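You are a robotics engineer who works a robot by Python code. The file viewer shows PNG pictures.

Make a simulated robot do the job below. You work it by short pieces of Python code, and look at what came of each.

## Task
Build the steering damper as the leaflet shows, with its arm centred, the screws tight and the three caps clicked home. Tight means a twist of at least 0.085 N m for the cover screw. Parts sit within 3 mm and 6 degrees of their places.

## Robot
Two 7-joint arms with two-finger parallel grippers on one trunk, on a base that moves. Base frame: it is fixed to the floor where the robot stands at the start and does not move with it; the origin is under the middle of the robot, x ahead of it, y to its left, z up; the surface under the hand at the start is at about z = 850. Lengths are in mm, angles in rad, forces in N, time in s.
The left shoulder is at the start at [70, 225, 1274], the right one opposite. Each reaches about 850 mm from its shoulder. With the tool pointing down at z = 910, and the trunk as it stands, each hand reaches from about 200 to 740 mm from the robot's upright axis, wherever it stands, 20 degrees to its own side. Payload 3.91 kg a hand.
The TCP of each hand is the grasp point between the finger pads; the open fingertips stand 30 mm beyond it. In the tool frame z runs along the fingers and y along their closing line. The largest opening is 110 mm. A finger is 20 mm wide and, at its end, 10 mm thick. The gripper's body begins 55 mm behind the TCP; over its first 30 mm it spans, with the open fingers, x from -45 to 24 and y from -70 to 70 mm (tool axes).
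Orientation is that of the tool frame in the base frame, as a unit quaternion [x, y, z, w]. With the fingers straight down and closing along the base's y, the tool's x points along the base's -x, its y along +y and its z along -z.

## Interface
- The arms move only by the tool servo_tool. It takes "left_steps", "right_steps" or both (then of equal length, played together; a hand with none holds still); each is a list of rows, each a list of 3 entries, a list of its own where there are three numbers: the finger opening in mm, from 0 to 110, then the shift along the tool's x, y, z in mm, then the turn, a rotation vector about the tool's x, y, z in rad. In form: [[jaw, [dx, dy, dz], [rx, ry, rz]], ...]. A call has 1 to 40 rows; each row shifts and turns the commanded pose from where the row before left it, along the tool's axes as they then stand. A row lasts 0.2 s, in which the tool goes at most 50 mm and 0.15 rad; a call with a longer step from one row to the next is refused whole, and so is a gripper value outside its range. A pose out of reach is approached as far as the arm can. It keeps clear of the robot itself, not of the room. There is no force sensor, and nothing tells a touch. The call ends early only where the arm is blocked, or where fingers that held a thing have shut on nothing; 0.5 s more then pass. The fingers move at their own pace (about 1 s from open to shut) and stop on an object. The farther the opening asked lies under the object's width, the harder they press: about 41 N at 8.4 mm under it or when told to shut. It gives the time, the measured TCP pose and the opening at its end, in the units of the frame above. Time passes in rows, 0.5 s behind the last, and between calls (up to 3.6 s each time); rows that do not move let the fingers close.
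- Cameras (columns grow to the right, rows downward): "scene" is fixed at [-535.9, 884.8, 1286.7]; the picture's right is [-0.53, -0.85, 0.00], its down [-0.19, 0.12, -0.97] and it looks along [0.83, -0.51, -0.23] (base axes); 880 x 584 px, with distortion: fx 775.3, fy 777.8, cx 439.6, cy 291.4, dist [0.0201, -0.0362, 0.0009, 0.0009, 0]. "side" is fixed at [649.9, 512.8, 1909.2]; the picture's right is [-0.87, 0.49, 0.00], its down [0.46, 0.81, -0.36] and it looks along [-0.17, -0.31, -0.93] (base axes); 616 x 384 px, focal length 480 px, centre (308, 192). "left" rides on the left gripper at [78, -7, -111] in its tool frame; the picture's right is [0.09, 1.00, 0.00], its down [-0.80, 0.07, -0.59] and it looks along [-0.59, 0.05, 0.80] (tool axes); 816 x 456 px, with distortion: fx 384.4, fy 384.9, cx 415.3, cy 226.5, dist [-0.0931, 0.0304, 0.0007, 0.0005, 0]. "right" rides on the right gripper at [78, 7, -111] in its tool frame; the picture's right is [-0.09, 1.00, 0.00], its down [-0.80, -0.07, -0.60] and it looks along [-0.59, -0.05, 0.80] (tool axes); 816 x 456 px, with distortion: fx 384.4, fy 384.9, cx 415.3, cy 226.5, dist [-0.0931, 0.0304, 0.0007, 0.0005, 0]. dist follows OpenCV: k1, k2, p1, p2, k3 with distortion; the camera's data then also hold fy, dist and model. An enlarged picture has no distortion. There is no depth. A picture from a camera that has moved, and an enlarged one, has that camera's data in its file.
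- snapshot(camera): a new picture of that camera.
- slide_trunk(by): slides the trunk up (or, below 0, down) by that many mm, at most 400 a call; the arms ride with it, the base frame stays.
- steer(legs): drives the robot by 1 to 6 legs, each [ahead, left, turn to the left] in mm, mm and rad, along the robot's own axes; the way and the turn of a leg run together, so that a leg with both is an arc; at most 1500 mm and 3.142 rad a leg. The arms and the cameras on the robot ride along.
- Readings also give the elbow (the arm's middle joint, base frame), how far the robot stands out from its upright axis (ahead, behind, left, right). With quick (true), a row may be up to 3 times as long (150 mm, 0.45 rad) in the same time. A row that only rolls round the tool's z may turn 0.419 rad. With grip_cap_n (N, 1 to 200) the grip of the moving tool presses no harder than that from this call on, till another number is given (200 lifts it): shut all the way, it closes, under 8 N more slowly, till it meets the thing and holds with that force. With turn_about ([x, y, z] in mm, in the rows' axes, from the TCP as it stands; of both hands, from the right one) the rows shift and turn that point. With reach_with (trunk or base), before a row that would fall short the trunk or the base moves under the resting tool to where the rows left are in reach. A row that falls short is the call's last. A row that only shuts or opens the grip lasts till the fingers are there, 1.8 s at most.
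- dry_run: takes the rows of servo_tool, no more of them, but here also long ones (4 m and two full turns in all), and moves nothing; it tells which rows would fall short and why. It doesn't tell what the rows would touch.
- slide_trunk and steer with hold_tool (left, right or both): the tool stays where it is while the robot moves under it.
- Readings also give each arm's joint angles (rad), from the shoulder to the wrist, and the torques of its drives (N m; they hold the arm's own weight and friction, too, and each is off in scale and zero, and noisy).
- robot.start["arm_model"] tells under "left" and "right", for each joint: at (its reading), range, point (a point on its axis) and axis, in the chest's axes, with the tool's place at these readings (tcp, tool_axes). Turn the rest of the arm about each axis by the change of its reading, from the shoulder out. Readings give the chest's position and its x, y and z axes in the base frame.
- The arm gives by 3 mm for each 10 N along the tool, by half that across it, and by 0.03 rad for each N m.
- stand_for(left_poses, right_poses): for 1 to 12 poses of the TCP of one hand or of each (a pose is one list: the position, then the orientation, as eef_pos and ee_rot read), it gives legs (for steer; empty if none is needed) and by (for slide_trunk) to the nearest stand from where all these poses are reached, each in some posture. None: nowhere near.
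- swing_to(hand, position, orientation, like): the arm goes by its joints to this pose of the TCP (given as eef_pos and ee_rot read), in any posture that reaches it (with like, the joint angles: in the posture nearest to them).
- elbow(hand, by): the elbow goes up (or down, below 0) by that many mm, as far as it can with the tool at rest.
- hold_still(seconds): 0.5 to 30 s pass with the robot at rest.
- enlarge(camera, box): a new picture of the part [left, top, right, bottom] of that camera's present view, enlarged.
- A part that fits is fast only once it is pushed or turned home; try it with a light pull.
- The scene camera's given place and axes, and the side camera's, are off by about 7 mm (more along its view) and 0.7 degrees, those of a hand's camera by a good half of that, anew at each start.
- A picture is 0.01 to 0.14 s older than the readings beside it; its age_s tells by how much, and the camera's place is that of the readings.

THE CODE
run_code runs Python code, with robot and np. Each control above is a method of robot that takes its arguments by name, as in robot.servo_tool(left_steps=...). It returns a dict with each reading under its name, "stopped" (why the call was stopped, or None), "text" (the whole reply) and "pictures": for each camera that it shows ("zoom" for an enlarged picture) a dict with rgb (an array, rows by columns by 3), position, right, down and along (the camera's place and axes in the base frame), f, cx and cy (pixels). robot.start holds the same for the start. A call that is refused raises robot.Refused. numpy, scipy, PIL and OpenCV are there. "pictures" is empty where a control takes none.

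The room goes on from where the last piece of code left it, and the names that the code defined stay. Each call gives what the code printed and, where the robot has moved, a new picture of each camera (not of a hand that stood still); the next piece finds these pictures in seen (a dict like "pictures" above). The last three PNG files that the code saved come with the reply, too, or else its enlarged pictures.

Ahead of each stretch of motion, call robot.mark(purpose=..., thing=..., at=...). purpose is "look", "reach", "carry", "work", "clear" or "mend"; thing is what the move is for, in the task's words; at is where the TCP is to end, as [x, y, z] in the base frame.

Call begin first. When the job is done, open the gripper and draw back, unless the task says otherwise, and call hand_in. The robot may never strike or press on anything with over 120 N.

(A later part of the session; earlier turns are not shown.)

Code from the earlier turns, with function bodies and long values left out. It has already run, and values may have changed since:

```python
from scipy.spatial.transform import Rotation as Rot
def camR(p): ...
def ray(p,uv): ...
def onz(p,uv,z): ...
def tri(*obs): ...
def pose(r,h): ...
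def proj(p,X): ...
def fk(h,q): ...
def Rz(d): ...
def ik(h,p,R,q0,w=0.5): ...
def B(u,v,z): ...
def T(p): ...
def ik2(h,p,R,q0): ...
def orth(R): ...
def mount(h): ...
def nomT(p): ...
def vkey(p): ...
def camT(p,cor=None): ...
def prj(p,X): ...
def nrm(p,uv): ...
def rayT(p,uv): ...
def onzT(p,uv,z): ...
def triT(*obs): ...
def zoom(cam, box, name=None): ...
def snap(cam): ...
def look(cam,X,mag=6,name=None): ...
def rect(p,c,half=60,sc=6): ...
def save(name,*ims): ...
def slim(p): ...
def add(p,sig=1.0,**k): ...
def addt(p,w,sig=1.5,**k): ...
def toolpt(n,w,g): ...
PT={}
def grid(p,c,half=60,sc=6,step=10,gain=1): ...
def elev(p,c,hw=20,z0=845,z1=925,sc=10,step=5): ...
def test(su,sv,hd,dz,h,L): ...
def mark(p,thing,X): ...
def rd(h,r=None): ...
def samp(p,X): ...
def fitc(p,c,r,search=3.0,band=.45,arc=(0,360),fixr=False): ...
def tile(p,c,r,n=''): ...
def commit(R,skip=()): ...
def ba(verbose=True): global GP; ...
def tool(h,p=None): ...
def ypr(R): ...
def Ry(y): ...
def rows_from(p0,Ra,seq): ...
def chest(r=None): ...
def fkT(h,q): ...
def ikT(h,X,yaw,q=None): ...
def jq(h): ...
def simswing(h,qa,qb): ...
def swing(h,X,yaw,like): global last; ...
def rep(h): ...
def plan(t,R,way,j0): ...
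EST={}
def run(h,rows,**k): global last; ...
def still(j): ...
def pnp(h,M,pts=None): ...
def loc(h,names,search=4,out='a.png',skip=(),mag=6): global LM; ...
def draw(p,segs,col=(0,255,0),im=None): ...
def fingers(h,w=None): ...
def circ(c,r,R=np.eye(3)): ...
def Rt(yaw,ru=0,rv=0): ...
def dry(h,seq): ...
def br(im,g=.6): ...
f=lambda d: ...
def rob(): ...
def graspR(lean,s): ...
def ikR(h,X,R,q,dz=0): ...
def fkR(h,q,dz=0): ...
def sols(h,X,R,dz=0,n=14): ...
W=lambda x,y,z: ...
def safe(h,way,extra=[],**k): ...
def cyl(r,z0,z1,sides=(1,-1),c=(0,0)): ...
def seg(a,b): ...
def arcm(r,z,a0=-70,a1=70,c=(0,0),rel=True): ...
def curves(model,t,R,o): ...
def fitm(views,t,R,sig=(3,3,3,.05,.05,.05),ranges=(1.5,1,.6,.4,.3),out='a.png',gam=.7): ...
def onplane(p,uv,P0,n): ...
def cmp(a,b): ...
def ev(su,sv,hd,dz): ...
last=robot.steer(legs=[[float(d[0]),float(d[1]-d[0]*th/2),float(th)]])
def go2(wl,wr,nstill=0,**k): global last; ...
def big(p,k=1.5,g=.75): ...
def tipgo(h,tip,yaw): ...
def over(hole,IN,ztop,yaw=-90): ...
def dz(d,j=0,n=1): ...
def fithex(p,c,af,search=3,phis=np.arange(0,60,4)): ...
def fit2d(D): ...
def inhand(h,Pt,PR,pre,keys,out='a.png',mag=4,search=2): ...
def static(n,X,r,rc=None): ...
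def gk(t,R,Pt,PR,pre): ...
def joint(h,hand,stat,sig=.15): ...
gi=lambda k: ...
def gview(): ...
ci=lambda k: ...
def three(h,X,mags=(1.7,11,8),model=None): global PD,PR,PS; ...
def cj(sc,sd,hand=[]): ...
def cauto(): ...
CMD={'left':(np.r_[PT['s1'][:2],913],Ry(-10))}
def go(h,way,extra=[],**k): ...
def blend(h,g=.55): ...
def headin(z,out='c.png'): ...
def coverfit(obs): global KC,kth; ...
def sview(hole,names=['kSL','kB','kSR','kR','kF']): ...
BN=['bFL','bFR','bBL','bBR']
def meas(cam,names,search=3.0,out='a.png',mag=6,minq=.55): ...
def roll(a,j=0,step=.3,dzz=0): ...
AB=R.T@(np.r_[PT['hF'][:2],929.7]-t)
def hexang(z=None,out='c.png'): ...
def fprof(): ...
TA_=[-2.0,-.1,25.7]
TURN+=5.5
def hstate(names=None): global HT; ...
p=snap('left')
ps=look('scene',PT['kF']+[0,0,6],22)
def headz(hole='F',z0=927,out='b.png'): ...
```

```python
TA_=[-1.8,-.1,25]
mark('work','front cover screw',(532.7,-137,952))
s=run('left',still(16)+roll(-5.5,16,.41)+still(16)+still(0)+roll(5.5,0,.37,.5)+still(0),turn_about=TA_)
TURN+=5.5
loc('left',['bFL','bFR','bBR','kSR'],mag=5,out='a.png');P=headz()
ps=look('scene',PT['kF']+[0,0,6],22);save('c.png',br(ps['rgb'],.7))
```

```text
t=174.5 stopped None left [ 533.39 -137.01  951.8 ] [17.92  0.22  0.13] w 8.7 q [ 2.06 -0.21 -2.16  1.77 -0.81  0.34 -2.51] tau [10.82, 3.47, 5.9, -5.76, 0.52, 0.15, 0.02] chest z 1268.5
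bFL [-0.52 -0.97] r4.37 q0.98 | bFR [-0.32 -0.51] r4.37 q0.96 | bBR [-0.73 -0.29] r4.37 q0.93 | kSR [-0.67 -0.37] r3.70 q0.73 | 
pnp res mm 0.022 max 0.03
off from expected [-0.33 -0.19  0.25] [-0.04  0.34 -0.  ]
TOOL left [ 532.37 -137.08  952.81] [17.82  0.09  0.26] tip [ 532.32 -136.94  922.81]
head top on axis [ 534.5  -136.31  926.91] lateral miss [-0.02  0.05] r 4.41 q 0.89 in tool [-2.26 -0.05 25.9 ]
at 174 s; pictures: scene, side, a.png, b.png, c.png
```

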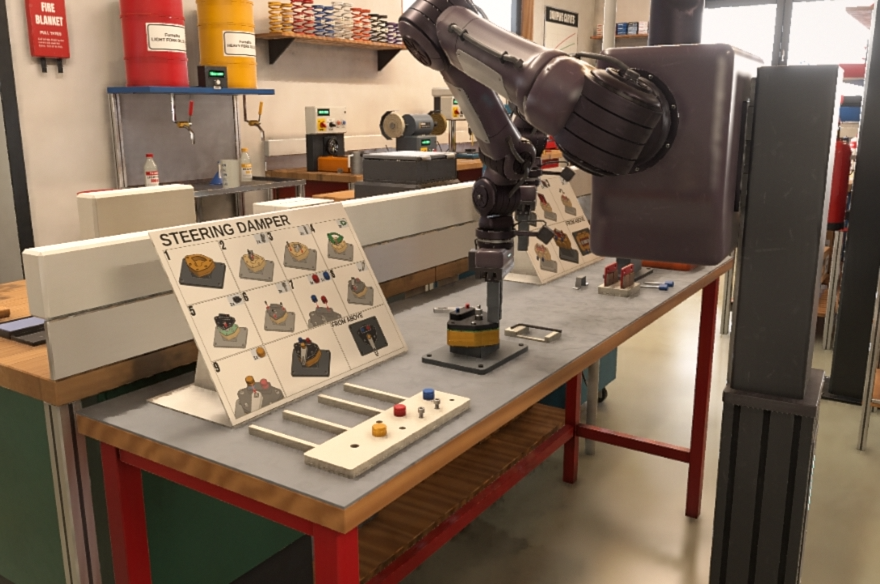

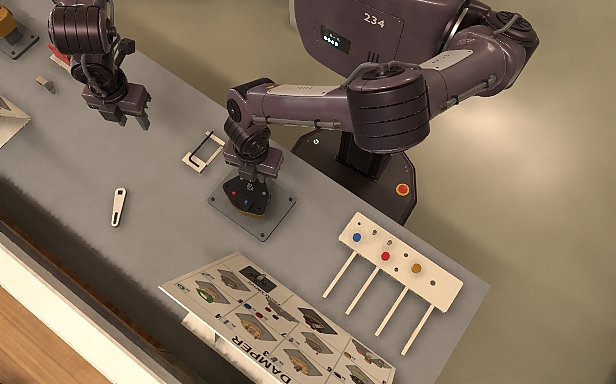

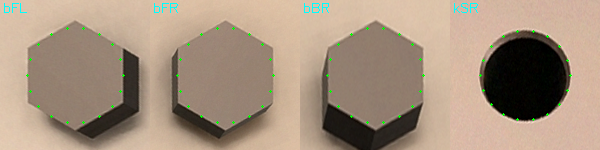

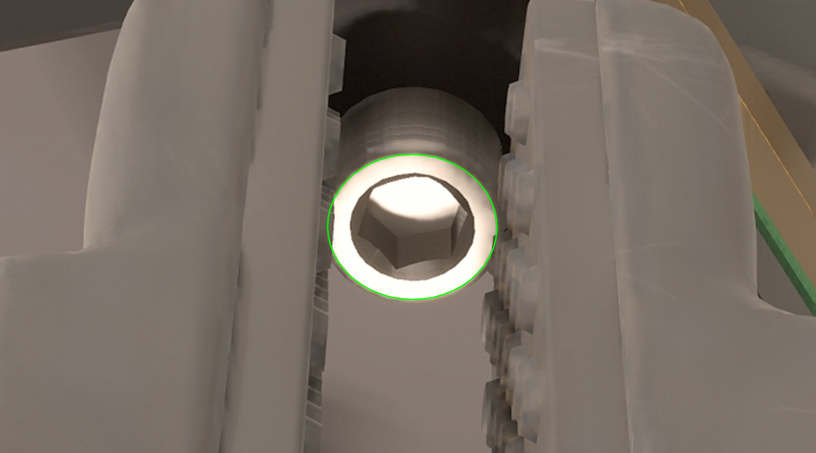

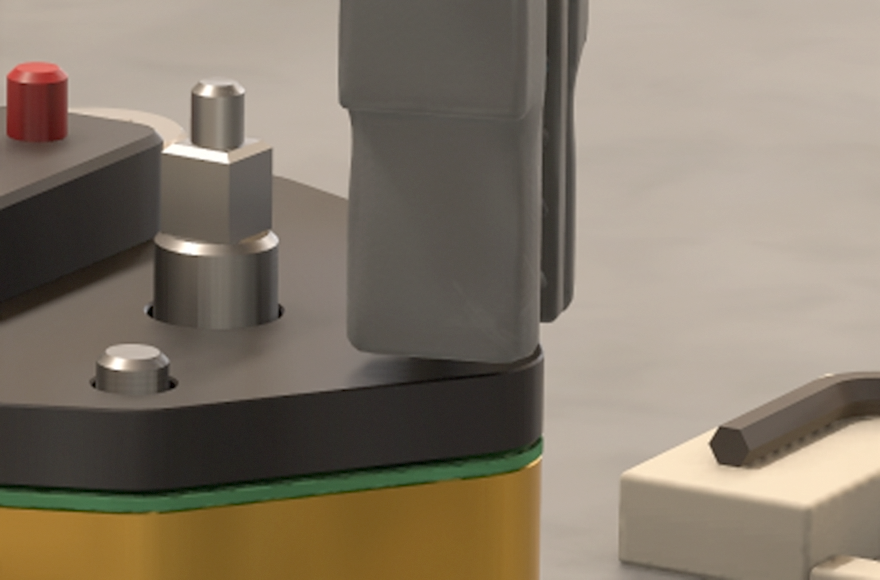

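```python
import cv2
from scipy.ndimage import map_coordinates,gaussian_filter
def hexa(I,h='left'):
    t,R=tool(h);X=t+R@I;pl=look(h,X,8);c,r,q=fitc(pl,X,4.41,2.0)
    g=np.linspace(-5.5,5.5,221);xx,yy=np.meshgrid(g,g)
    # picture: right = tool y, down = -tool x
    Pw=c+xx[...,None]*R[:,1]-yy[...,None]*R[:,0]
    uv=np.array([prj(pl,p) for p in Pw[[0,0,-1,-1],[0,-1,0,-1]]],np.float32)
    Hm=cv2.getPerspectiveTransform(uv,np.float32([[0,0],[220,0],[0,220],[220,220]]))
    im=cv2.warpPerspective(pl['rgb'],Hm,(221,221));G=np.log(gaussian_filter(im.mean(2).astype(float),1)+10)
    best=(-1,)
    s=np.linspace(-1.1,1.1,9)
    for a in np.radians(np.arange(0,60,1.)):
        an=a+np.arange(6)*np.pi/3;n=np.c_[np.cos(an),np.sin(an)];tt=np.c_[-np.sin(an),np.cos(an)]
        for ap in(2.45,2.55,2.65):
            for oy in np.arange(-.6,.21,.1):
                for ox in(-.1,0,.1):
                    p=n[:,None]*ap+tt[:,None]*s[None,:,None]+[ox,oy]
                    f=lambda d:map_coordinates(G,[(p[...,1]+d*n[:,None,1])*20+110,(p[...,0]+d*n[:,None,0])*20+110],order=1)
                    sc=np.minimum(np.abs(f(.1)-f(-.1)),.12).mean()
                    if sc>best[0]: best=(sc,a,ap,ox,oy)
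    sc,a,ap,ox,oy=best;im=br(im,.7).copy()
    for k in range(6):
        an=a+np.pi/6+k*np.pi/3;cv2.circle(im,(int(110+20*(ox+ap*1.1547*np.cos(an))),int(110+20*(oy+ap*1.1547*np.sin(an)))),2,(0,255,0),-1)
    print('hex angle in tool (cw) %.0f  score %.3f'%(np.degrees(a),sc),'head in tool',R.T@(c-t))
    return np.degrees(a),im
a0,i0=hexa([-2.2,0,25.9])
mark('work','front cover screw',(532.7,-137,951.5))
s=run('left',still(16)+roll(-5.5,16,.41,.6)+still(16)+still(0),turn_about=TA_)
a1,i1=hexa([-2,0,25.2])
s=run('left',roll(5.5,0,.37,.4)+still(0),turn_about=TA_)
TURN+=5.5
loc('left',['bFL','bFR','bBR','kSR'],mag=5,out='a.png');P=headz(z0=926)
a2,i2=hexa([-2,0,25.7]);save('a.png',i0,i1,i2)
ps=look('scene',PT['kF']+[0,0,6],22);save('c.png',br(ps['rgb'],.7))
```

```text
hex angle in tool (cw) 13  score 0.117 head in tool [-2.27 -0.05 25.9 ]
t=179.1 stopped None left [ 535.44 -135.21  953.4 ] [-26.73  -0.21  -0.1 ] w 8.8 q [ 1.72 -0.06 -1.87  1.71 -1.24  0.1   2.79] tau [10.81, 0.5, 5.67, -1.39, 0.27, 0.06, -0.1] chest z 1267.8
hex angle in tool (cw) 26  score 0.115 head in tool [-0.8  -0.15 25.2 ]
t=182.5 stopped None left [ 533.2  -135.05  952.1 ] [17.81 -0.12  0.11] w 8.8 q [ 2.09 -0.23 -2.18  1.78 -0.77  0.35 -2.49] tau [9.19, 2.83, 4.03, -3.37, 0.66, 0.37, -0.09] chest z 1267.8
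bFL [-0.92 -0.52] r4.37 q0.98 | bFR [-0.96 -0.27] r4.38 q0.94 | bBR [-1.16 -0.27] r4.38 q0.93 | kSR [-1.01 -0.14] r3.71 q0.76 | 
pnp res mm 0.026 max 0.04
off from expected [0.08 0.11 0.63] [-0.01 -0.17 -0.08]
TOOL left [ 532.45 -136.97  953.44] [17.74 -0.09  0.25] tip [ 532.49 -136.84  923.44]
head top on axis [ 534.48 -136.27  926.09] lateral miss [-0.04  0.09] r 4.42 q 0.92 in tool [-2.07 -0.06 27.35]
hex angle in tool (cw) 25  score 0.116 head in tool [-1.07 -0.12 25.7 ]
at 183 s; pictures: scene, side, b.png, a.png, c.png
```

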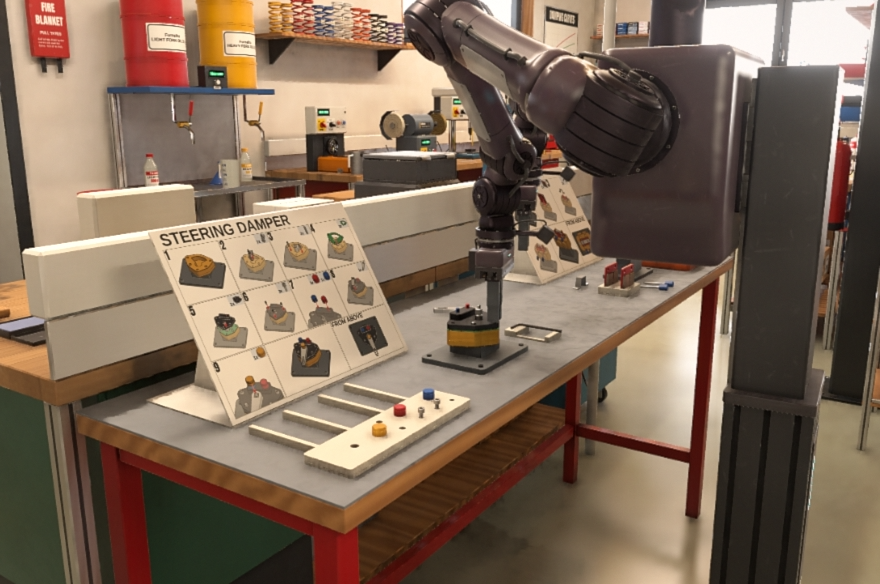

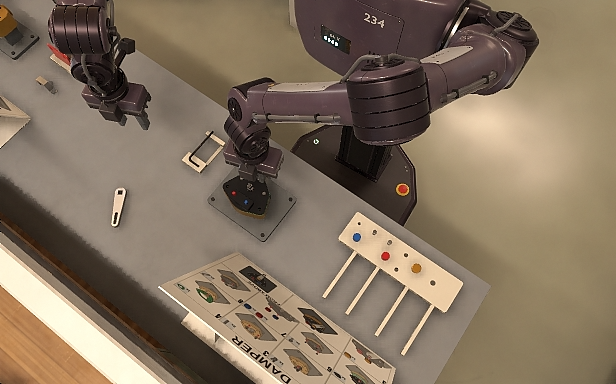

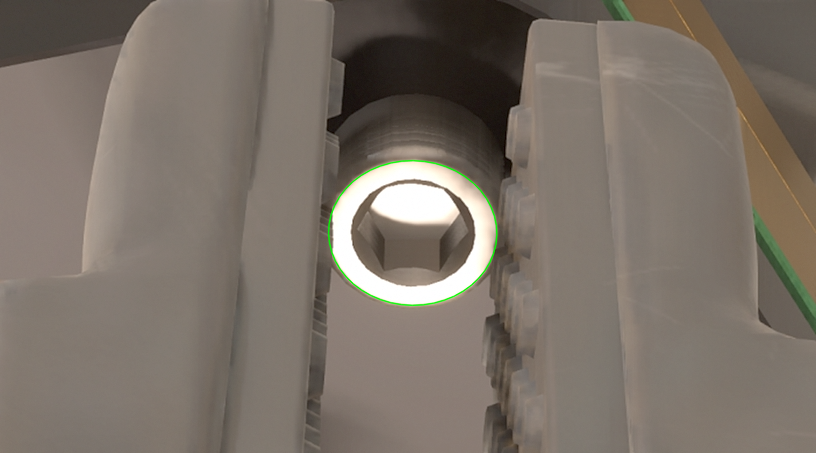

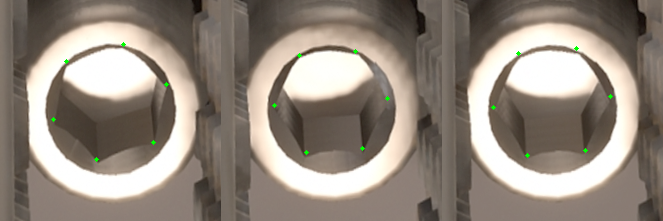

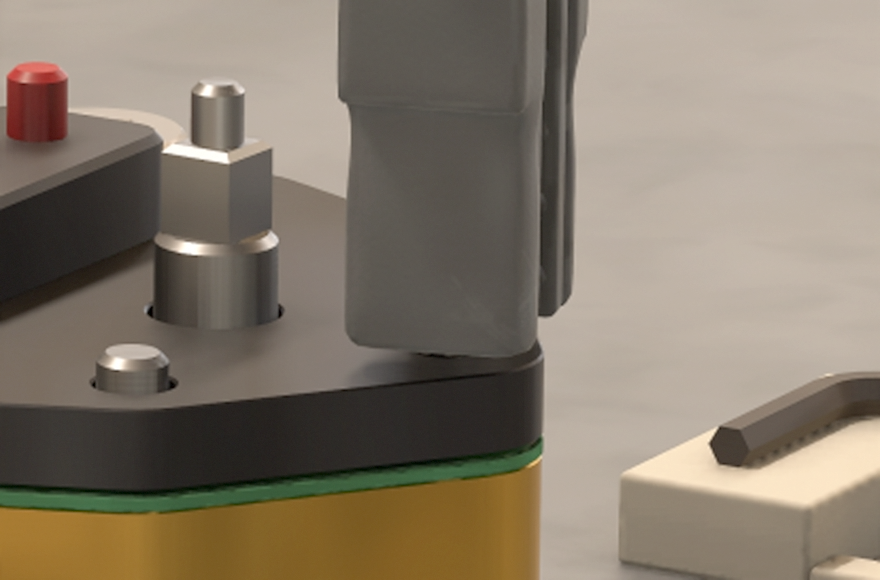

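```python
mark('work','front cover screw',(533,-136,951.3))
s=run('left',still(16)+roll(-5.5,16,.41,1.6)+still(16)*2,turn_about=TA_)
loc('left',['bFL','bFR','bBL','kSL'],mag=5,out='a.png');P=headz(z0=926)
ps=look('scene',PT['kF']+[0,0,6],22);save('c.png',br(ps['rgb'],.6))
```

```text
t=186.5 stopped None left [ 532.64 -135.56  951.6 ] [-26.85   0.05   0.15] w 15.7 q [ 1.69 -0.05 -1.84  1.7  -1.28  0.09  2.77] tau [10.63, 0.58, 5.62, -1.38, 0.07, 0.04, -0.07] chest z 1266.9
bFL [ 0.62 -0.87] r4.36 q0.94 | bFR [ 0.48 -0.19] r4.36 q0.98 | bBL [ 0.35 -0.94] r4.37 q0.91 | kSL [ 0.54 -0.61] r3.70 q0.71 | 
pnp res mm 0.108 max 0.17
off from expected [-0.41  1.12 -1.71] [ -0.14   0.36 -44.53]
TOOL left [ 532.03 -135.85  951.73] [-26.78   0.14   0.12] tip [ 531.96 -135.78  921.73]
head top on axis [ 534.5  -136.41  925.75] lateral miss [-0.02 -0.05] r 4.49 q 0.97 in tool [-2.53  0.59 25.97]
at 187 s; pictures: scene, left, side, a.png, b.png, c.png
```

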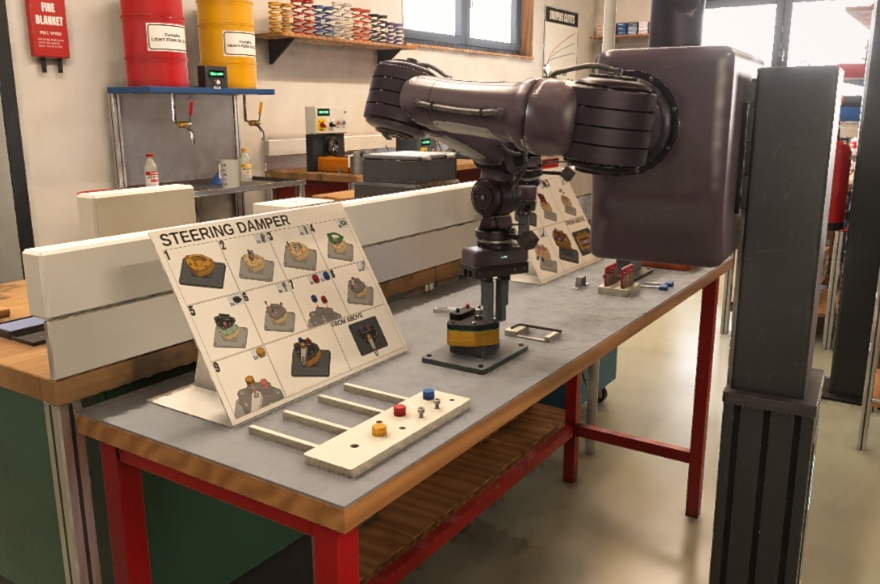

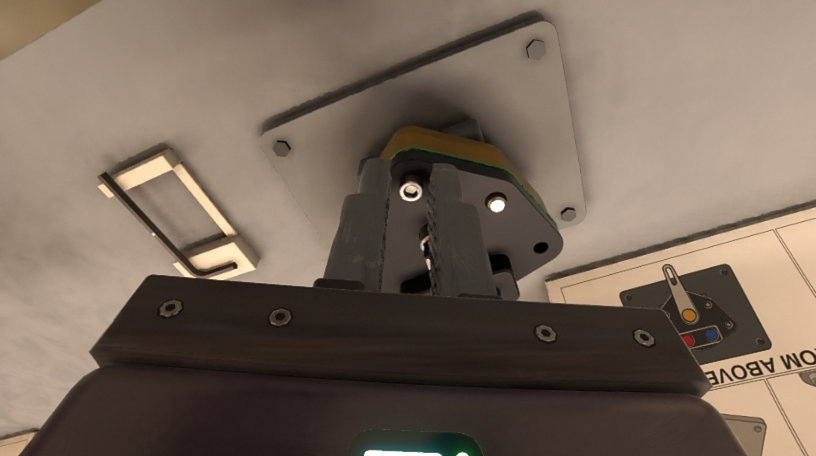

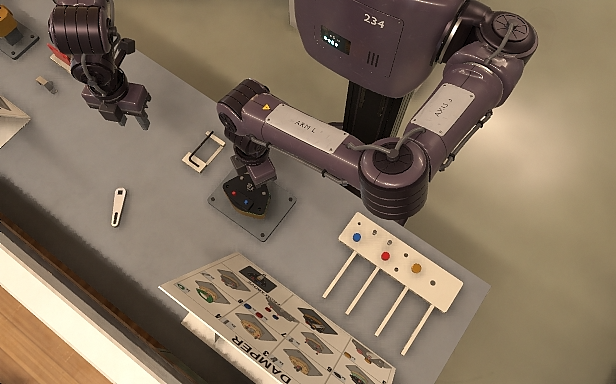

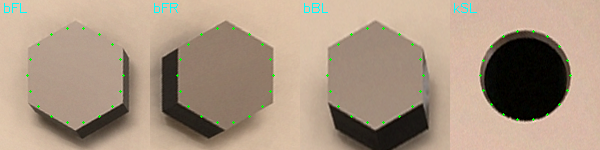

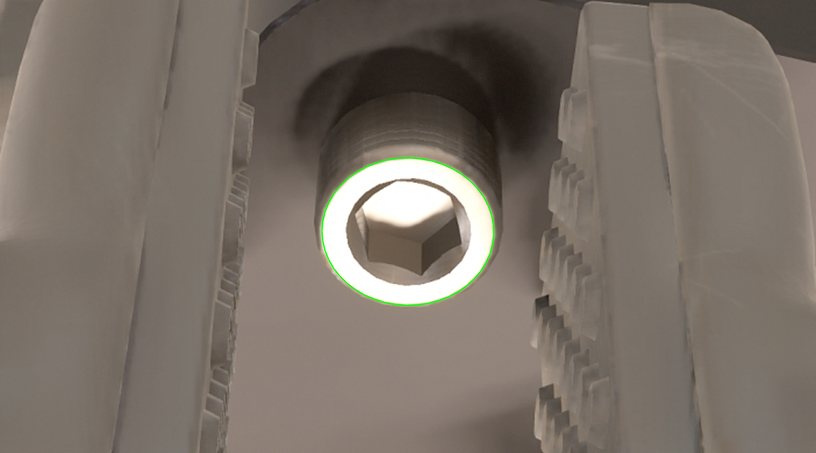

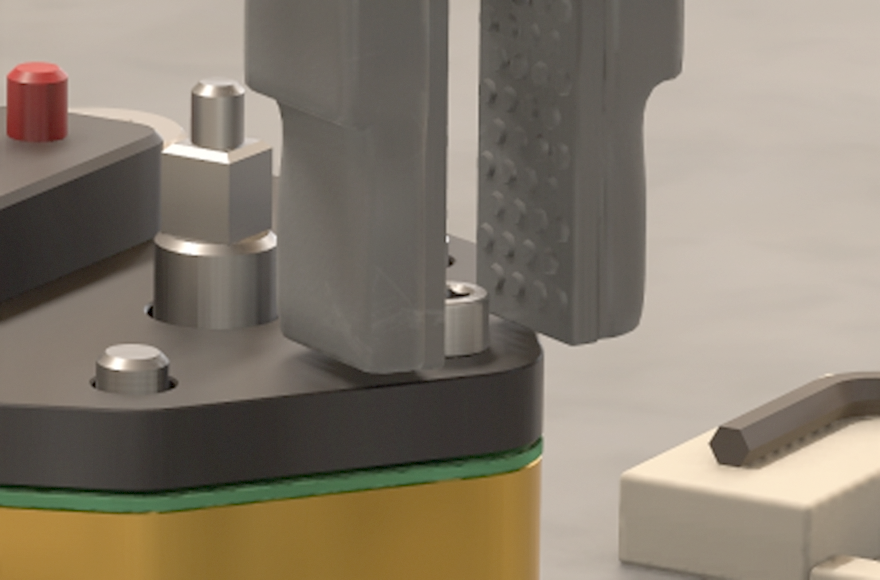

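```python
def tq(h='left',n=12):
    v=[]
    for i in range(n):
        r=robot.snapshot(camera='side')
        if h+'_joint torques' not in r: return np.array(last[h+'_joint torques'])[6],np.nan
        v.append(r[h+'_joint torques'][6])
    return np.mean(v),np.std(v)
print('free',tq())
mark('work','front cover screw',(533,-136,951.2))
s=run('left',dz(.5,16)+still(0))
a0,im=hexa([-2.3,0,25.5]);ims=[im];print('gripped',tq())
tot=0
for k in range(7):
    s=run('left',roll(.75,0,.25,.05),turn_about=[-2.2,0,25.5]);tot+=.75
    a,im=hexa([-2.3,0,25.5]);ims.append(im);q=tq();print('turned',tot,'tau',q)
    if abs((a-a0+30)%60-30)>6 or s: break
TURN+=tot
save('a.png',*ims)
```

```text
free (np.float64(-0.07), nan)
t=187.4 stopped None left [ 533.95 -134.63  949.6 ] [-26.85   0.11   0.31] w 8.8 q [ 1.69 -0.06 -1.85  1.69 -1.28  0.09  2.77] tau [10.43, 0.39, 6.55, -0.5, 0.6, 0.13, -0.15] chest z 1266.9
hex angle in tool (cw) 44  score 0.119 head in tool [-2.54 -0.04 25.5 ]
gripped (np.float64(-0.15), nan)
t=188.5 stopped None left [ 535.2  -132.89  950.6 ] [-70.08   0.    -0.  ] w 8.8 q [ 1.77 -0.08 -1.93  1.71 -1.18  0.14  2.05] tau [10.19, 0.32, 5.72, -1.06, 0.88, 0.0, -0.07] chest z 1268.3
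hex angle in tool (cw) 40  score 0.117 head in tool [-2.63  0.03 25.5 ]
turned 0.75 tau (np.float64(-0.07), nan)
t=189.5 stopped None left [ 537.03 -134.18  949.9 ] [-113.12   -0.17    0.19] w 8.8 q [ 1.87 -0.12 -2.01  1.73 -1.06  0.22  1.36] tau [10.57, 1.11, 5.9, -2.13, 0.72, 0.04, -0.08] chest z 1268.5
hex angle in tool (cw) 41  score 0.109 head in tool [-2.61 -0.02 25.5 ]
turned 1.5 tau (np.float64(-0.08), nan)
t=190.4 stopped None left [ 536.11 -134.97  949.5 ] [-156.13    0.23    0.35] w 8.8 q [ 1.99 -0.18 -2.11  1.74 -0.9   0.3   0.68] tau [10.59, 1.7, 5.63, -4.82, 1.15, -0.17, -0.06] chest z 1267.9
hex angle in tool (cw) 41  score 0.116 head in tool [-2.47 -0.1  25.5 ]
turned 2.25 tau (np.float64(-0.06), nan)
t=191.6 stopped None left [ 536.34 -136.62  948.2 ] [160.83   0.13   0.3 ] w 8.8 q [ 2.01 -0.19 -2.13  1.75 -0.87  0.32 -0.05] tau [10.61, 2.8, 5.47, -5.05, 1.08, -0.26, -0.11] chest z 1268.4
hex angle in tool (cw) 42  score 0.107 head in tool [-2.59 -0.05 25.5 ]
turned 3.0 tau (np.float64(-0.11), nan)
t=192.7 stopped None left [ 535.97 -137.88  950.6 ] [118.12   0.16  -0.  ] w 8.9 q [ 2.02 -0.2  -2.14  1.75 -0.85  0.32 -0.79] tau [10.03, 2.58, 5.38, -4.12, 0.92, -0.1, -0.19] chest z 1268.5
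hex angle in tool (cw) 37  score 0.115 head in tool [-3.03 -0.04 25.5 ]
turned 3.75 tau (np.float64(-0.19), nan)
at 193 s; pictures: scene, left, side, a.png
```

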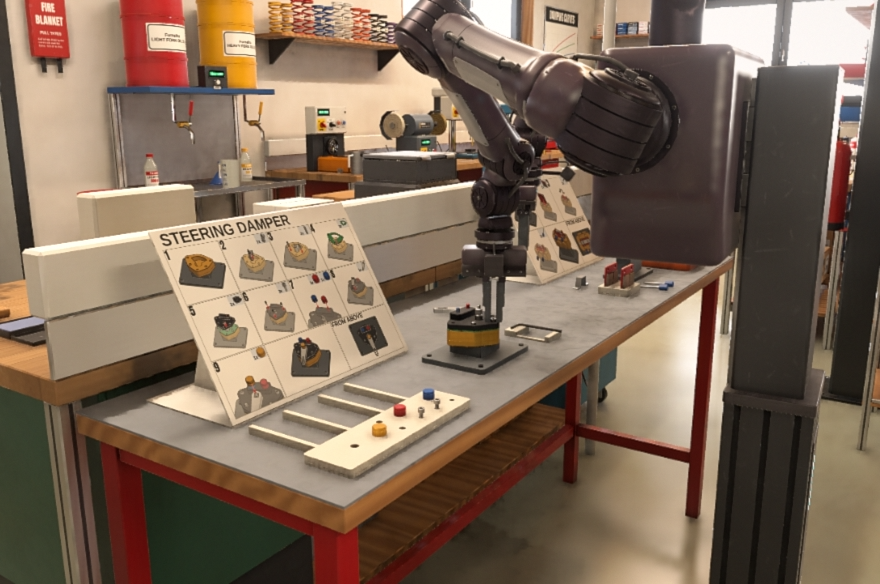

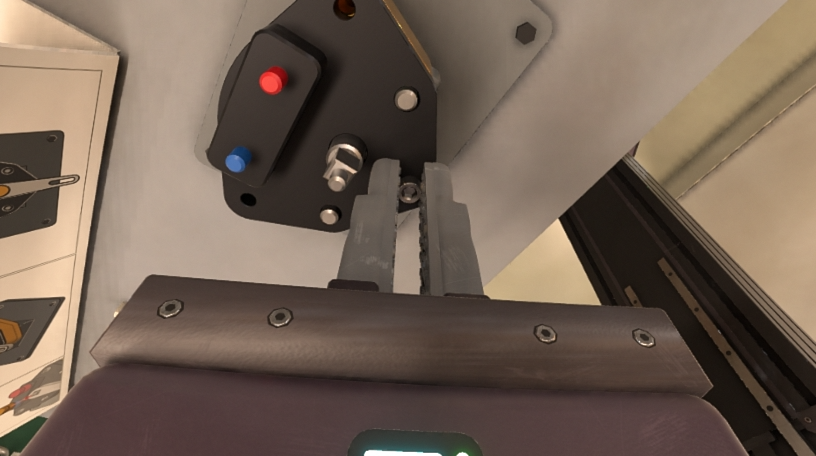

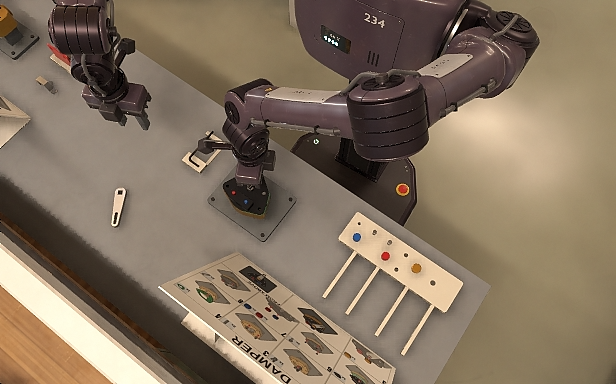

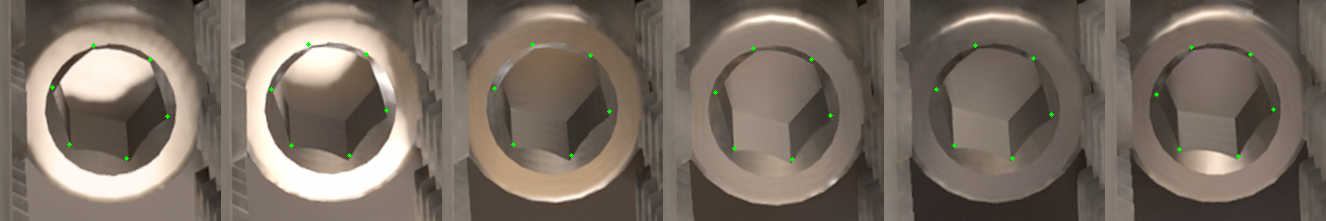

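```python
ims=[im]
s=run('left',roll(.5,0,.17)+still(0),turn_about=[-2.4,0,25.5]);TURN+=.5
a,im=hexa([-2.6,0,25.5]);ims.append(im)
loc('left',['kR','kB','bFR','kSL'],mag=5,out='a.png');P=headz(z0=925.5)
save('a.png',*ims)
ps=look('scene',PT['kF']+[0,0,6],22);save('c.png',br(ps['rgb'],.6))
```

```text
t=193.7 stopped None left [ 534.65 -138.59  949.3 ] [89.6  -0.03 -0.25] w 8.7 q [ 2.02 -0.19 -2.14  1.76 -0.85  0.31 -1.29] tau [9.59, 2.69, 4.51, -3.68, 0.2, 0.34, -0.08] chest z 1267.4
hex angle in tool (cw) 7  score 0.117 head in tool [-3.46 -0.13 25.5 ]
kR [-1.52 -2.81] r2.51 q0.79 | kB [-1.15 -2.91] r2.54 q0.78 | kSL [-0.83 -2.88] r3.68 q0.48 | 
pnp res mm 0.078 max 0.11
off from expected [ 2.16 -3.61 -0.79] [ -0.11   0.04 116.52]
TOOL left [ 534.19 -139.46  950.94] [89.73 -0.01 -0.26] tip [ 534.2  -139.59  920.94]
head top on axis [ 534.33 -136.37  925.86] lateral miss [-0.19 -0.01] r 4.66 q 0.53 in tool [-3.2  -0.11 25.06]
at 194 s; pictures: scene, left, side, b.png, a.png, c.png
```

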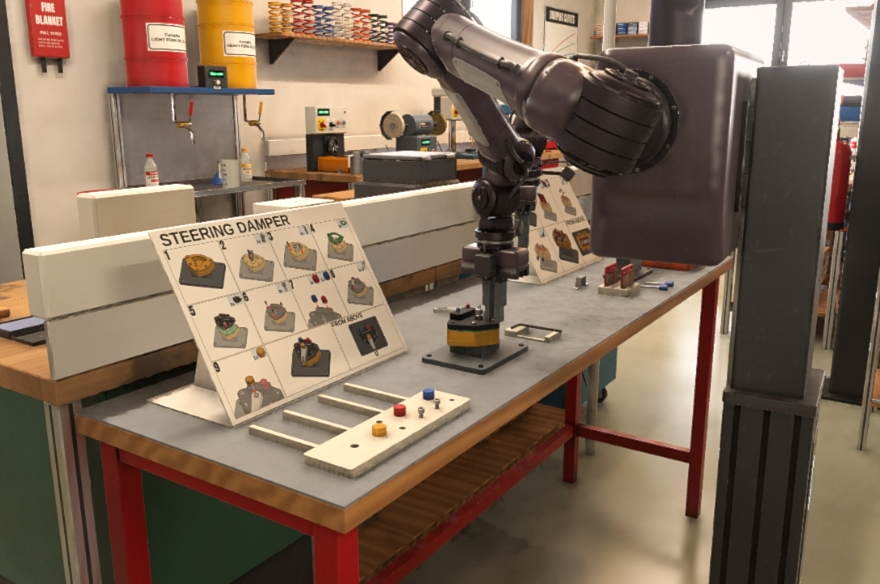

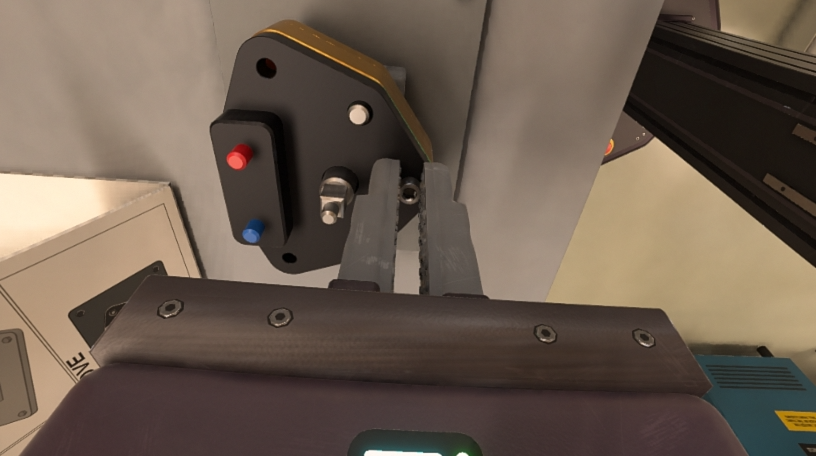

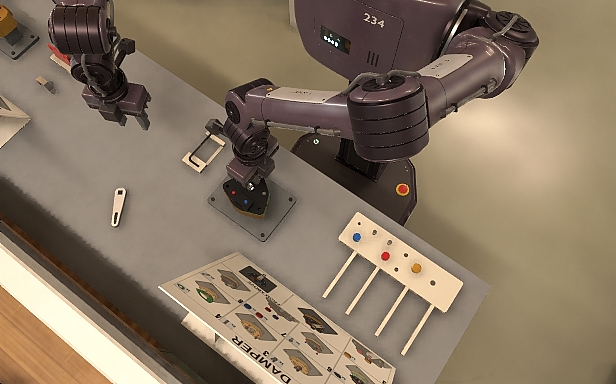

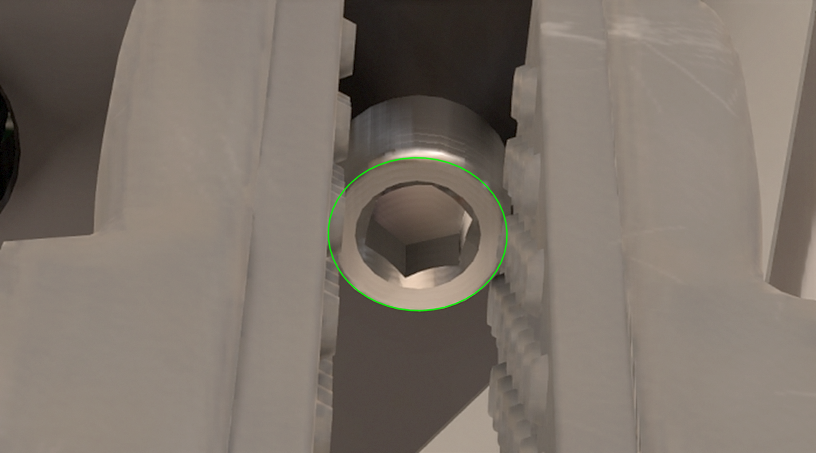

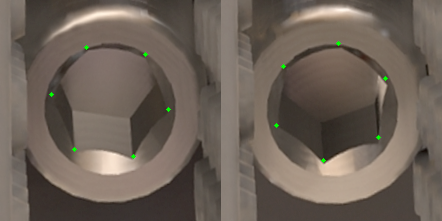

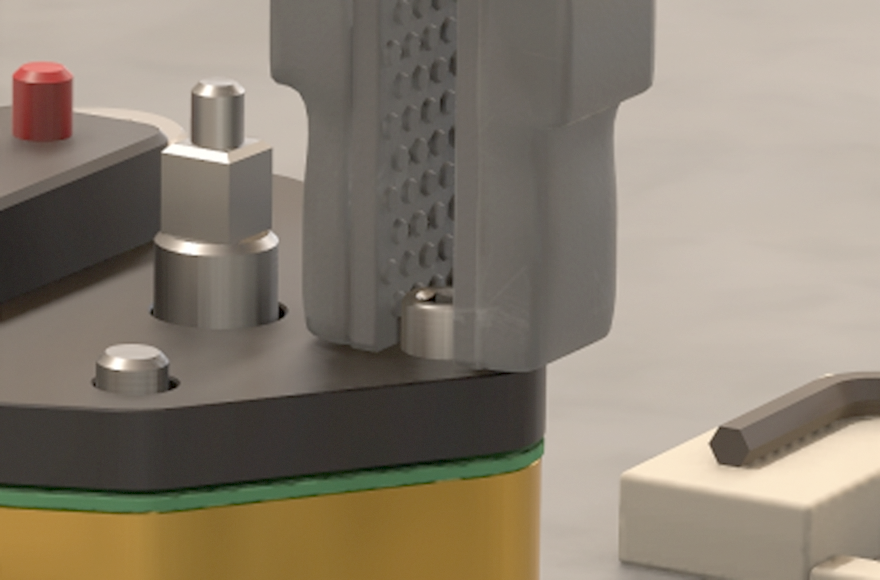

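```python
def force(h,tau0):
    q=jq(h);J=np.zeros((6,7));t0,R0_=fkT(h,q)[:2]
    for i in range(7):
        d=np.zeros(7);d[i]=1e-4;t,R=fkT(h,q+d)[:2];J[:3,i]=(t-t0)/1e-4/1000;J[3:,i]=Rot.from_matrix(R@R0_.T).as_rotvec()/1e-4
    dt=np.array(last[h+'_joint torques'])-tau0
    F=np.linalg.lstsq(J[:3].T,dt,rcond=None)[0];Fz=J[2]@dt/(J[2]@J[2]);print('force on world',F,'Fz only %.1f'%Fz,'Jz',J[2].round(3),'dtau',dt);return F
tau0=np.array(last['left_joint torques']);force('left',tau0);z0=EST['left'][0][2]
mark('work','front cover screw',(534.2,-139.5,951))
s=run('left',dz(-9,0,3)+still(0))
force('left',tau0)
loc('left',['kR','kB','kSR','kSL'],mag=5,out='a.png');a,im=hexa([-3.2,0,25.2]);save('b.png',im)
ps=look('scene',PT['kF']+[0,0,6],22);save('c.png',br(ps['rgb'],.6))
```

```text
force on world [0. 0. 0.] Fz only 0.0 Jz [ 0.28  0.14  0.22 -0.12  0.   -0.    0.  ] dtau [0. 0. 0. 0. 0. 0. 0.]
t=194.9 stopped None left [ 534.08 -137.67  951.2 ] [89.6  -0.04  0.16] w 8.8 q [ 2.02 -0.2  -2.13  1.76 -0.86  0.32 -1.28] tau [15.57, 5.0, 9.07, -8.36, 0.27, 0.2, 0.04] chest z 1266.5
force on world [ 3.82 -3.52 17.03] Fz only 22.1 Jz [ 0.28  0.14  0.22 -0.12 -0.   -0.    0.  ] dtau [ 5.98  2.31  4.56 -4.68  0.07 -0.14  0.12]
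kR [-0.66 -2.17] r2.51 q0.77 | kB [-0.3  -2.22] r2.54 q0.78 | kSR [-0.86 -1.98] r3.75 q0.78 | kSL [ 0.03 -2.13] r3.71 q0.59 | 
pnp res mm 0.029 max 0.06
off from expected [ 0.2  -0.27  0.71] [ 0.35 -0.06  0.37]
TOOL left [ 534.39 -139.73  951.65] [90.1  -0.07  0.1 ] tip [ 534.43 -139.67  921.65]
hex angle in tool (cw) 6  score 0.119 head in tool [-2.57 -0.2  25.2 ]
at 195 s; pictures: scene, side, a.png, b.png, c.png
```

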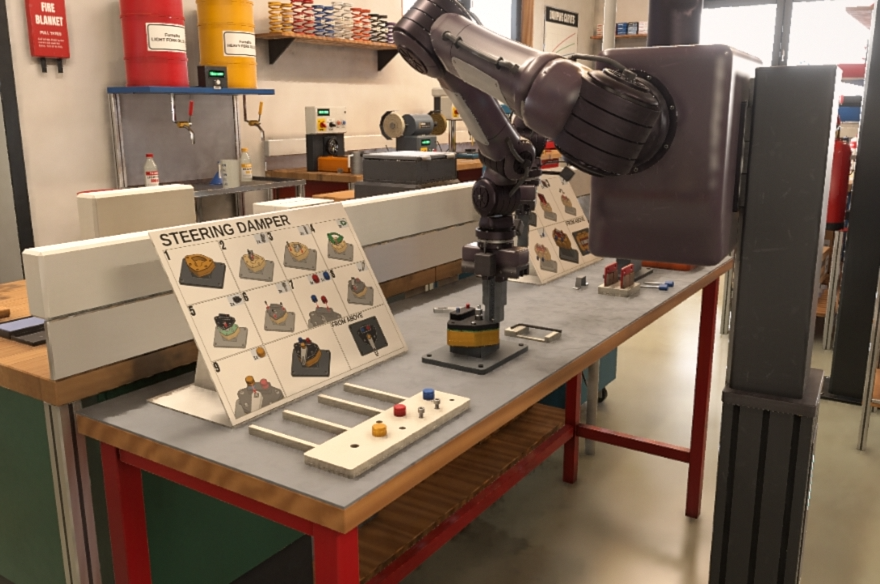

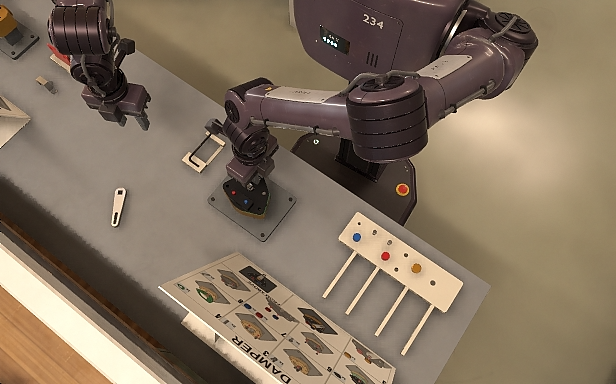

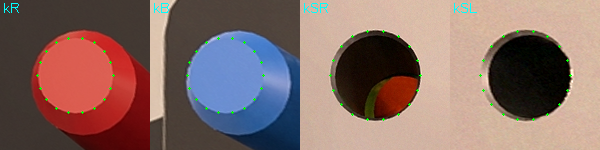

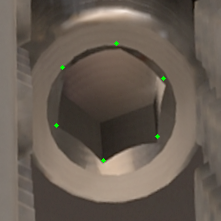

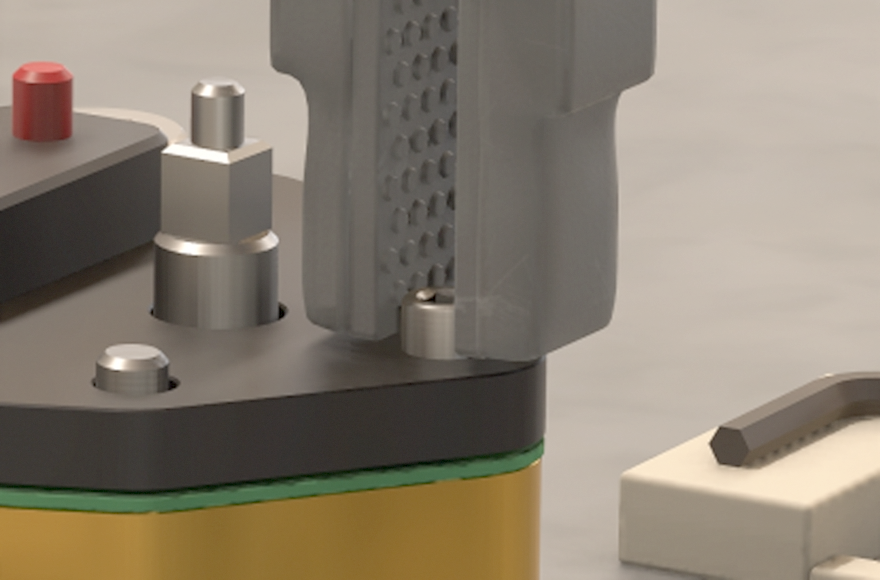

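```python
loc('left',['kR','kB','kSR','kSL'],mag=5,out=None);a,im=hexa([-2.6,0,25.2])
ps2=look('scene',PT['kF']+[0,0,6],22);save('c.png',br(ps2['rgb'],.6))
r=robot.snapshot(camera='left');print(r.keys());print(r['text'][:600])
```

```text
kR [-0.05 -0.01] r2.52 q0.79 | kB [0.01 0.03] r2.55 q0.78 | kSR [-0.02 -0.01] r3.76 q0.76 | kSL [ 0.13 -0.03] r3.69 q0.52 | 
pnp res mm 0.04 max 0.08
off from expected [ 0.01  0.1  -0.14] [ 0.02 -0.12 -0.1 ]
TOOL left [ 534.4  -139.63  951.51] [90.   -0.19  0.12] tip [ 534.5  -139.56  921.51]
hex angle in tool (cw) 7  score 0.116 head in tool [-2.56 -0.26 25.2 ]
dict_keys(['stopped', 'text', 'taken', 'pictures'])
taken
at 195 s; pictures: c.png
```

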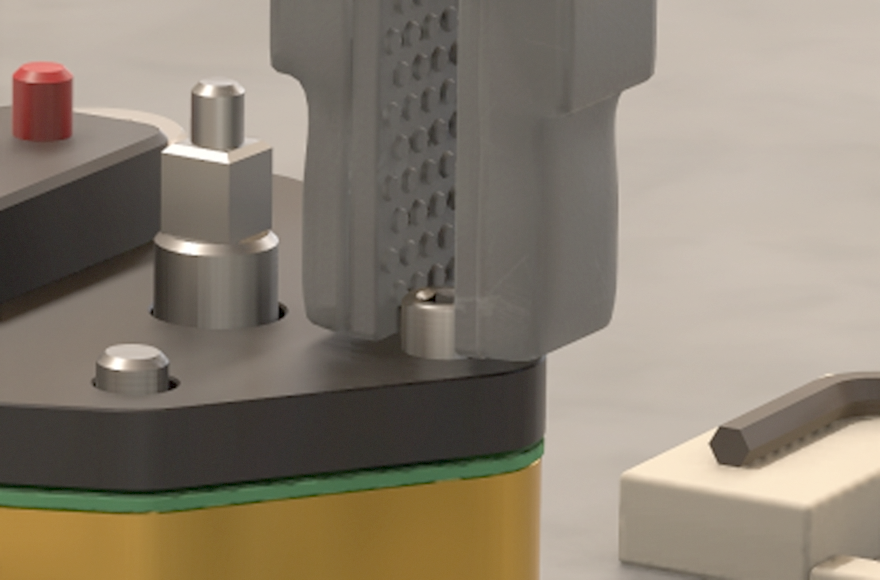

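```python
s=run('left',dz(-5,0,2)+still(0))
force('left',tau0)
loc('left',['kR','kB','kSR','kSL'],mag=5,out=None,search=6)
ps=look('scene',PT['kF']+[0,0,6],22);save('c.png',br(ps['rgb'],.6))
```

```text
t: 195.8
left_eef_pos: [545.7, 99.8, 964.9]
left_ee_rot: [0.841, -0.54, -0.001, -0.001]
left_gripper_width: 0.0
left_joint angles: [2.046, -0.183, -2.11, 1.763, -0.873, 0.342, -1.281]
left_joint torques: [9.8, 2.56, 4.31, -3.67, 0.02, 0.0, 0.0]
left_elbow: [403.7, 299.6, 1391.3]
right_eef_pos: [725.
t=195.8 stopped stopped in row 3 (left hand): the held thing left the tool; the commanded pose is now the measured one left [ 536.99 -139.24  964.9 ] [89.69 -0.04  0.16] w 0.0 q [ 2.05 -0.18 -2.11  1.76 -0.87  0.34 -1.28] tau [9.8, 2.56, 4.31, -3.67, 0.02, 0.0, 0.0] chest z 1268.3
force on world [ 0.41  0.18 -0.27] Fz only -0.0 Jz [ 0.28  0.14  0.22 -0.12 -0.   -0.    0.  ] dtau [ 0.21 -0.13 -0.2   0.01 -0.18 -0.34  0.08]
kR [ 0.48 -0.63] r2.51 q0.84 | kB [ 0.9  -0.75] r2.57 q0.78 | kSR [ 0.25 -0.43] r3.75 q0.76 | kSL [ 1.28 -0.83] r3.70 q0.58 | 
pnp res mm 0.036 max 0.05
off from expected [ 0.67 -1.38 14.  ] [-0.1   0.08  0.2 ]
TOOL left [ 535.07 -141.01  965.51] [90.21 -0.11  0.02] tip [ 535.13 -141.    935.51]
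at 196 s; pictures: scene, left, side, c.png
```

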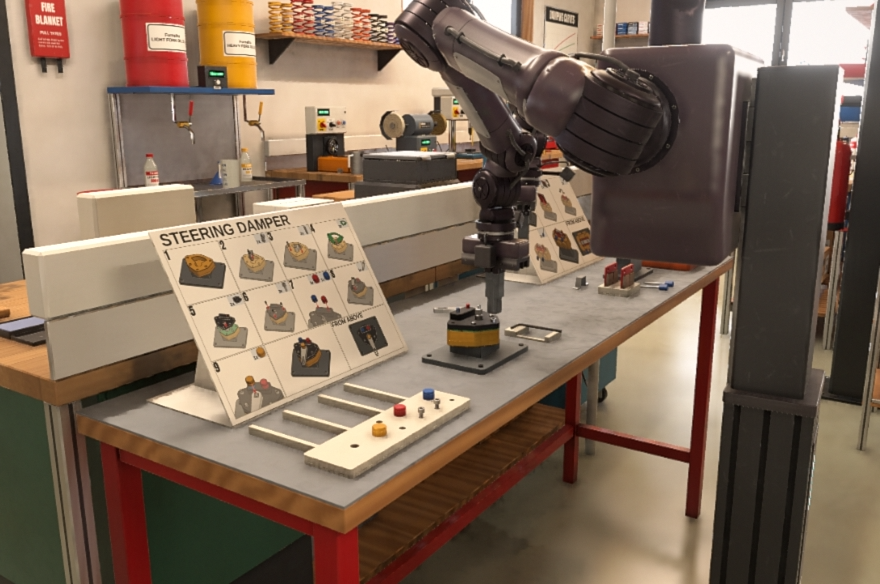

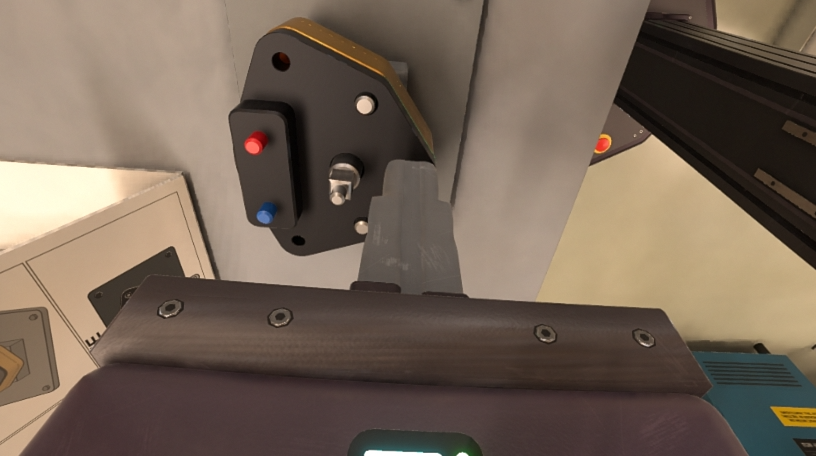

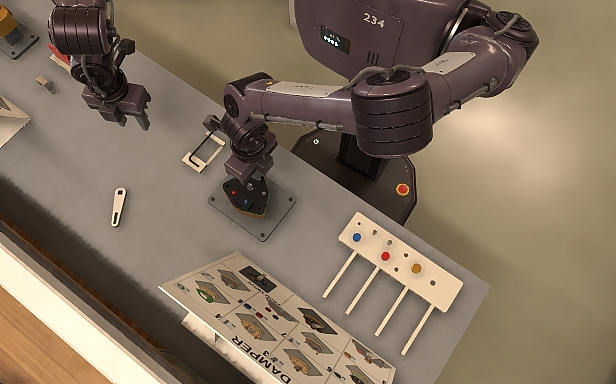

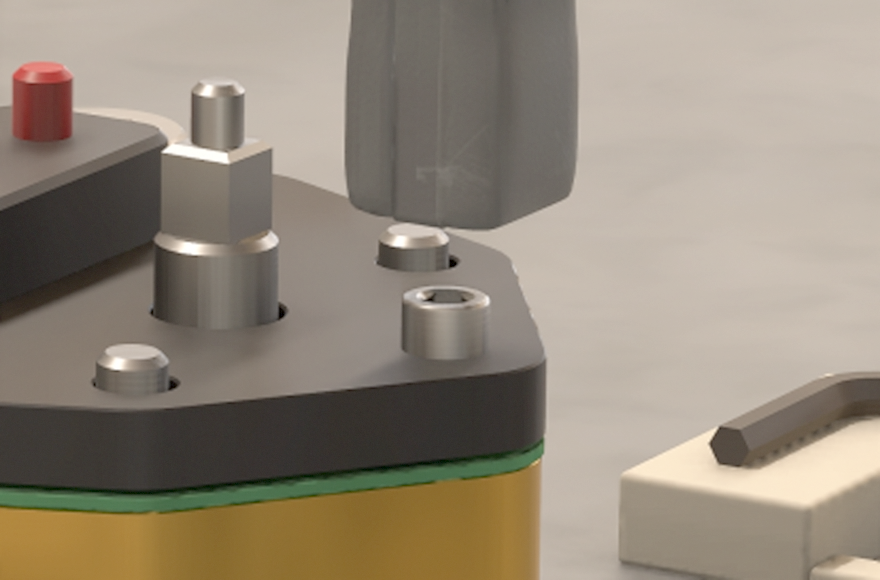

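```python
def clear(hole,yaw,e,w):
    hy=w/2+10.3;hx=10.7;r=2.
    a=np.linspace(-1,1,41);P=np.r_[np.c_[a*(hx-r),0*a+hy-r],np.c_[a*(hx-r),0*a-hy+r],np.c_[0*a+hx-r,a*(hy-r)],np.c_[0*a-hx+r,a*(hy-r)]]-[e,0]
    W_=P@Ry(yaw)[:2,:2].T+[26,45 if hole=='SL' else -45]
    q=np.abs(W_-[34,0])-[12-4,29-4];d=np.linalg.norm(np.maximum(q,0),axis=1)+np.minimum(q.max(1),0)-4
    return d.min()-r
ys=np.arange(-15,-170,-10);print('yaw   ',ys)
for hole,e in(('SL',-6),('SR',6)):
    for w in(8.8,13,14): print(hole,w,np.array([clear(hole,y,e,w) for y in ys]).round(1))
CMD['left']=EST['left']
X=over(PT['s2'],np.array([-6,0,0.]),913,-25);print(X)
way=[((533,-138,990),90,24,25,20),((490,-20,985),-150,24,45,40),((X[0]+3,X[1]-15,945),-35,24,40,25),(X,-25,22,16)]
rows=plan(*EST['left'],way,0);print(len(rows),robot.dry_run(left_steps=rows[:40])['text'][:300])
```

```text
yaw    [ -15  -25  -35  -45  -55  -65  -75  -85  -95 -105 -115 -125 -135 -145 -155 -165]
SL 8.8 [ 1.1  1.9  3.5  5.5  7.7  9.4 10.6 11.2 10.2  8.1  6.2  4.5  3.1  2.   1.3  1. ]
SL 13 [-0.8  0.6  2.9  5.4  7.7  9.4 10.6 11.2 10.   7.6  5.3  3.3  1.6  0.3 -0.6 -1. ]
SL 14 [-1.3  0.4  2.8  5.4  7.7  9.4 10.6 11.2 10.   7.4  5.1  3.   1.3 -0.1 -1.  -1.5]
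SR 8.8 [ 1.   1.3  2.   3.1  4.5  6.2  8.1 10.2 11.2 10.6  9.4  7.7  5.5  3.5  1.9  1.1]
SR 13 [-1.  -0.6  0.3  1.6  3.3  5.3  7.6 10.  11.2 10.6  9.4  7.7  5.4  2.9  0.6 -0.8]
SR 14 [-1.5 -1.  -0.1  1.3  3.   5.1  7.4 10.  11.2 10.6  9.4  7.7  5.4  2.8  0.4 -1.3]
[465.39 141.02 913.  ]
34 every row is in reach
at 196 s; pictures: scene, side
```

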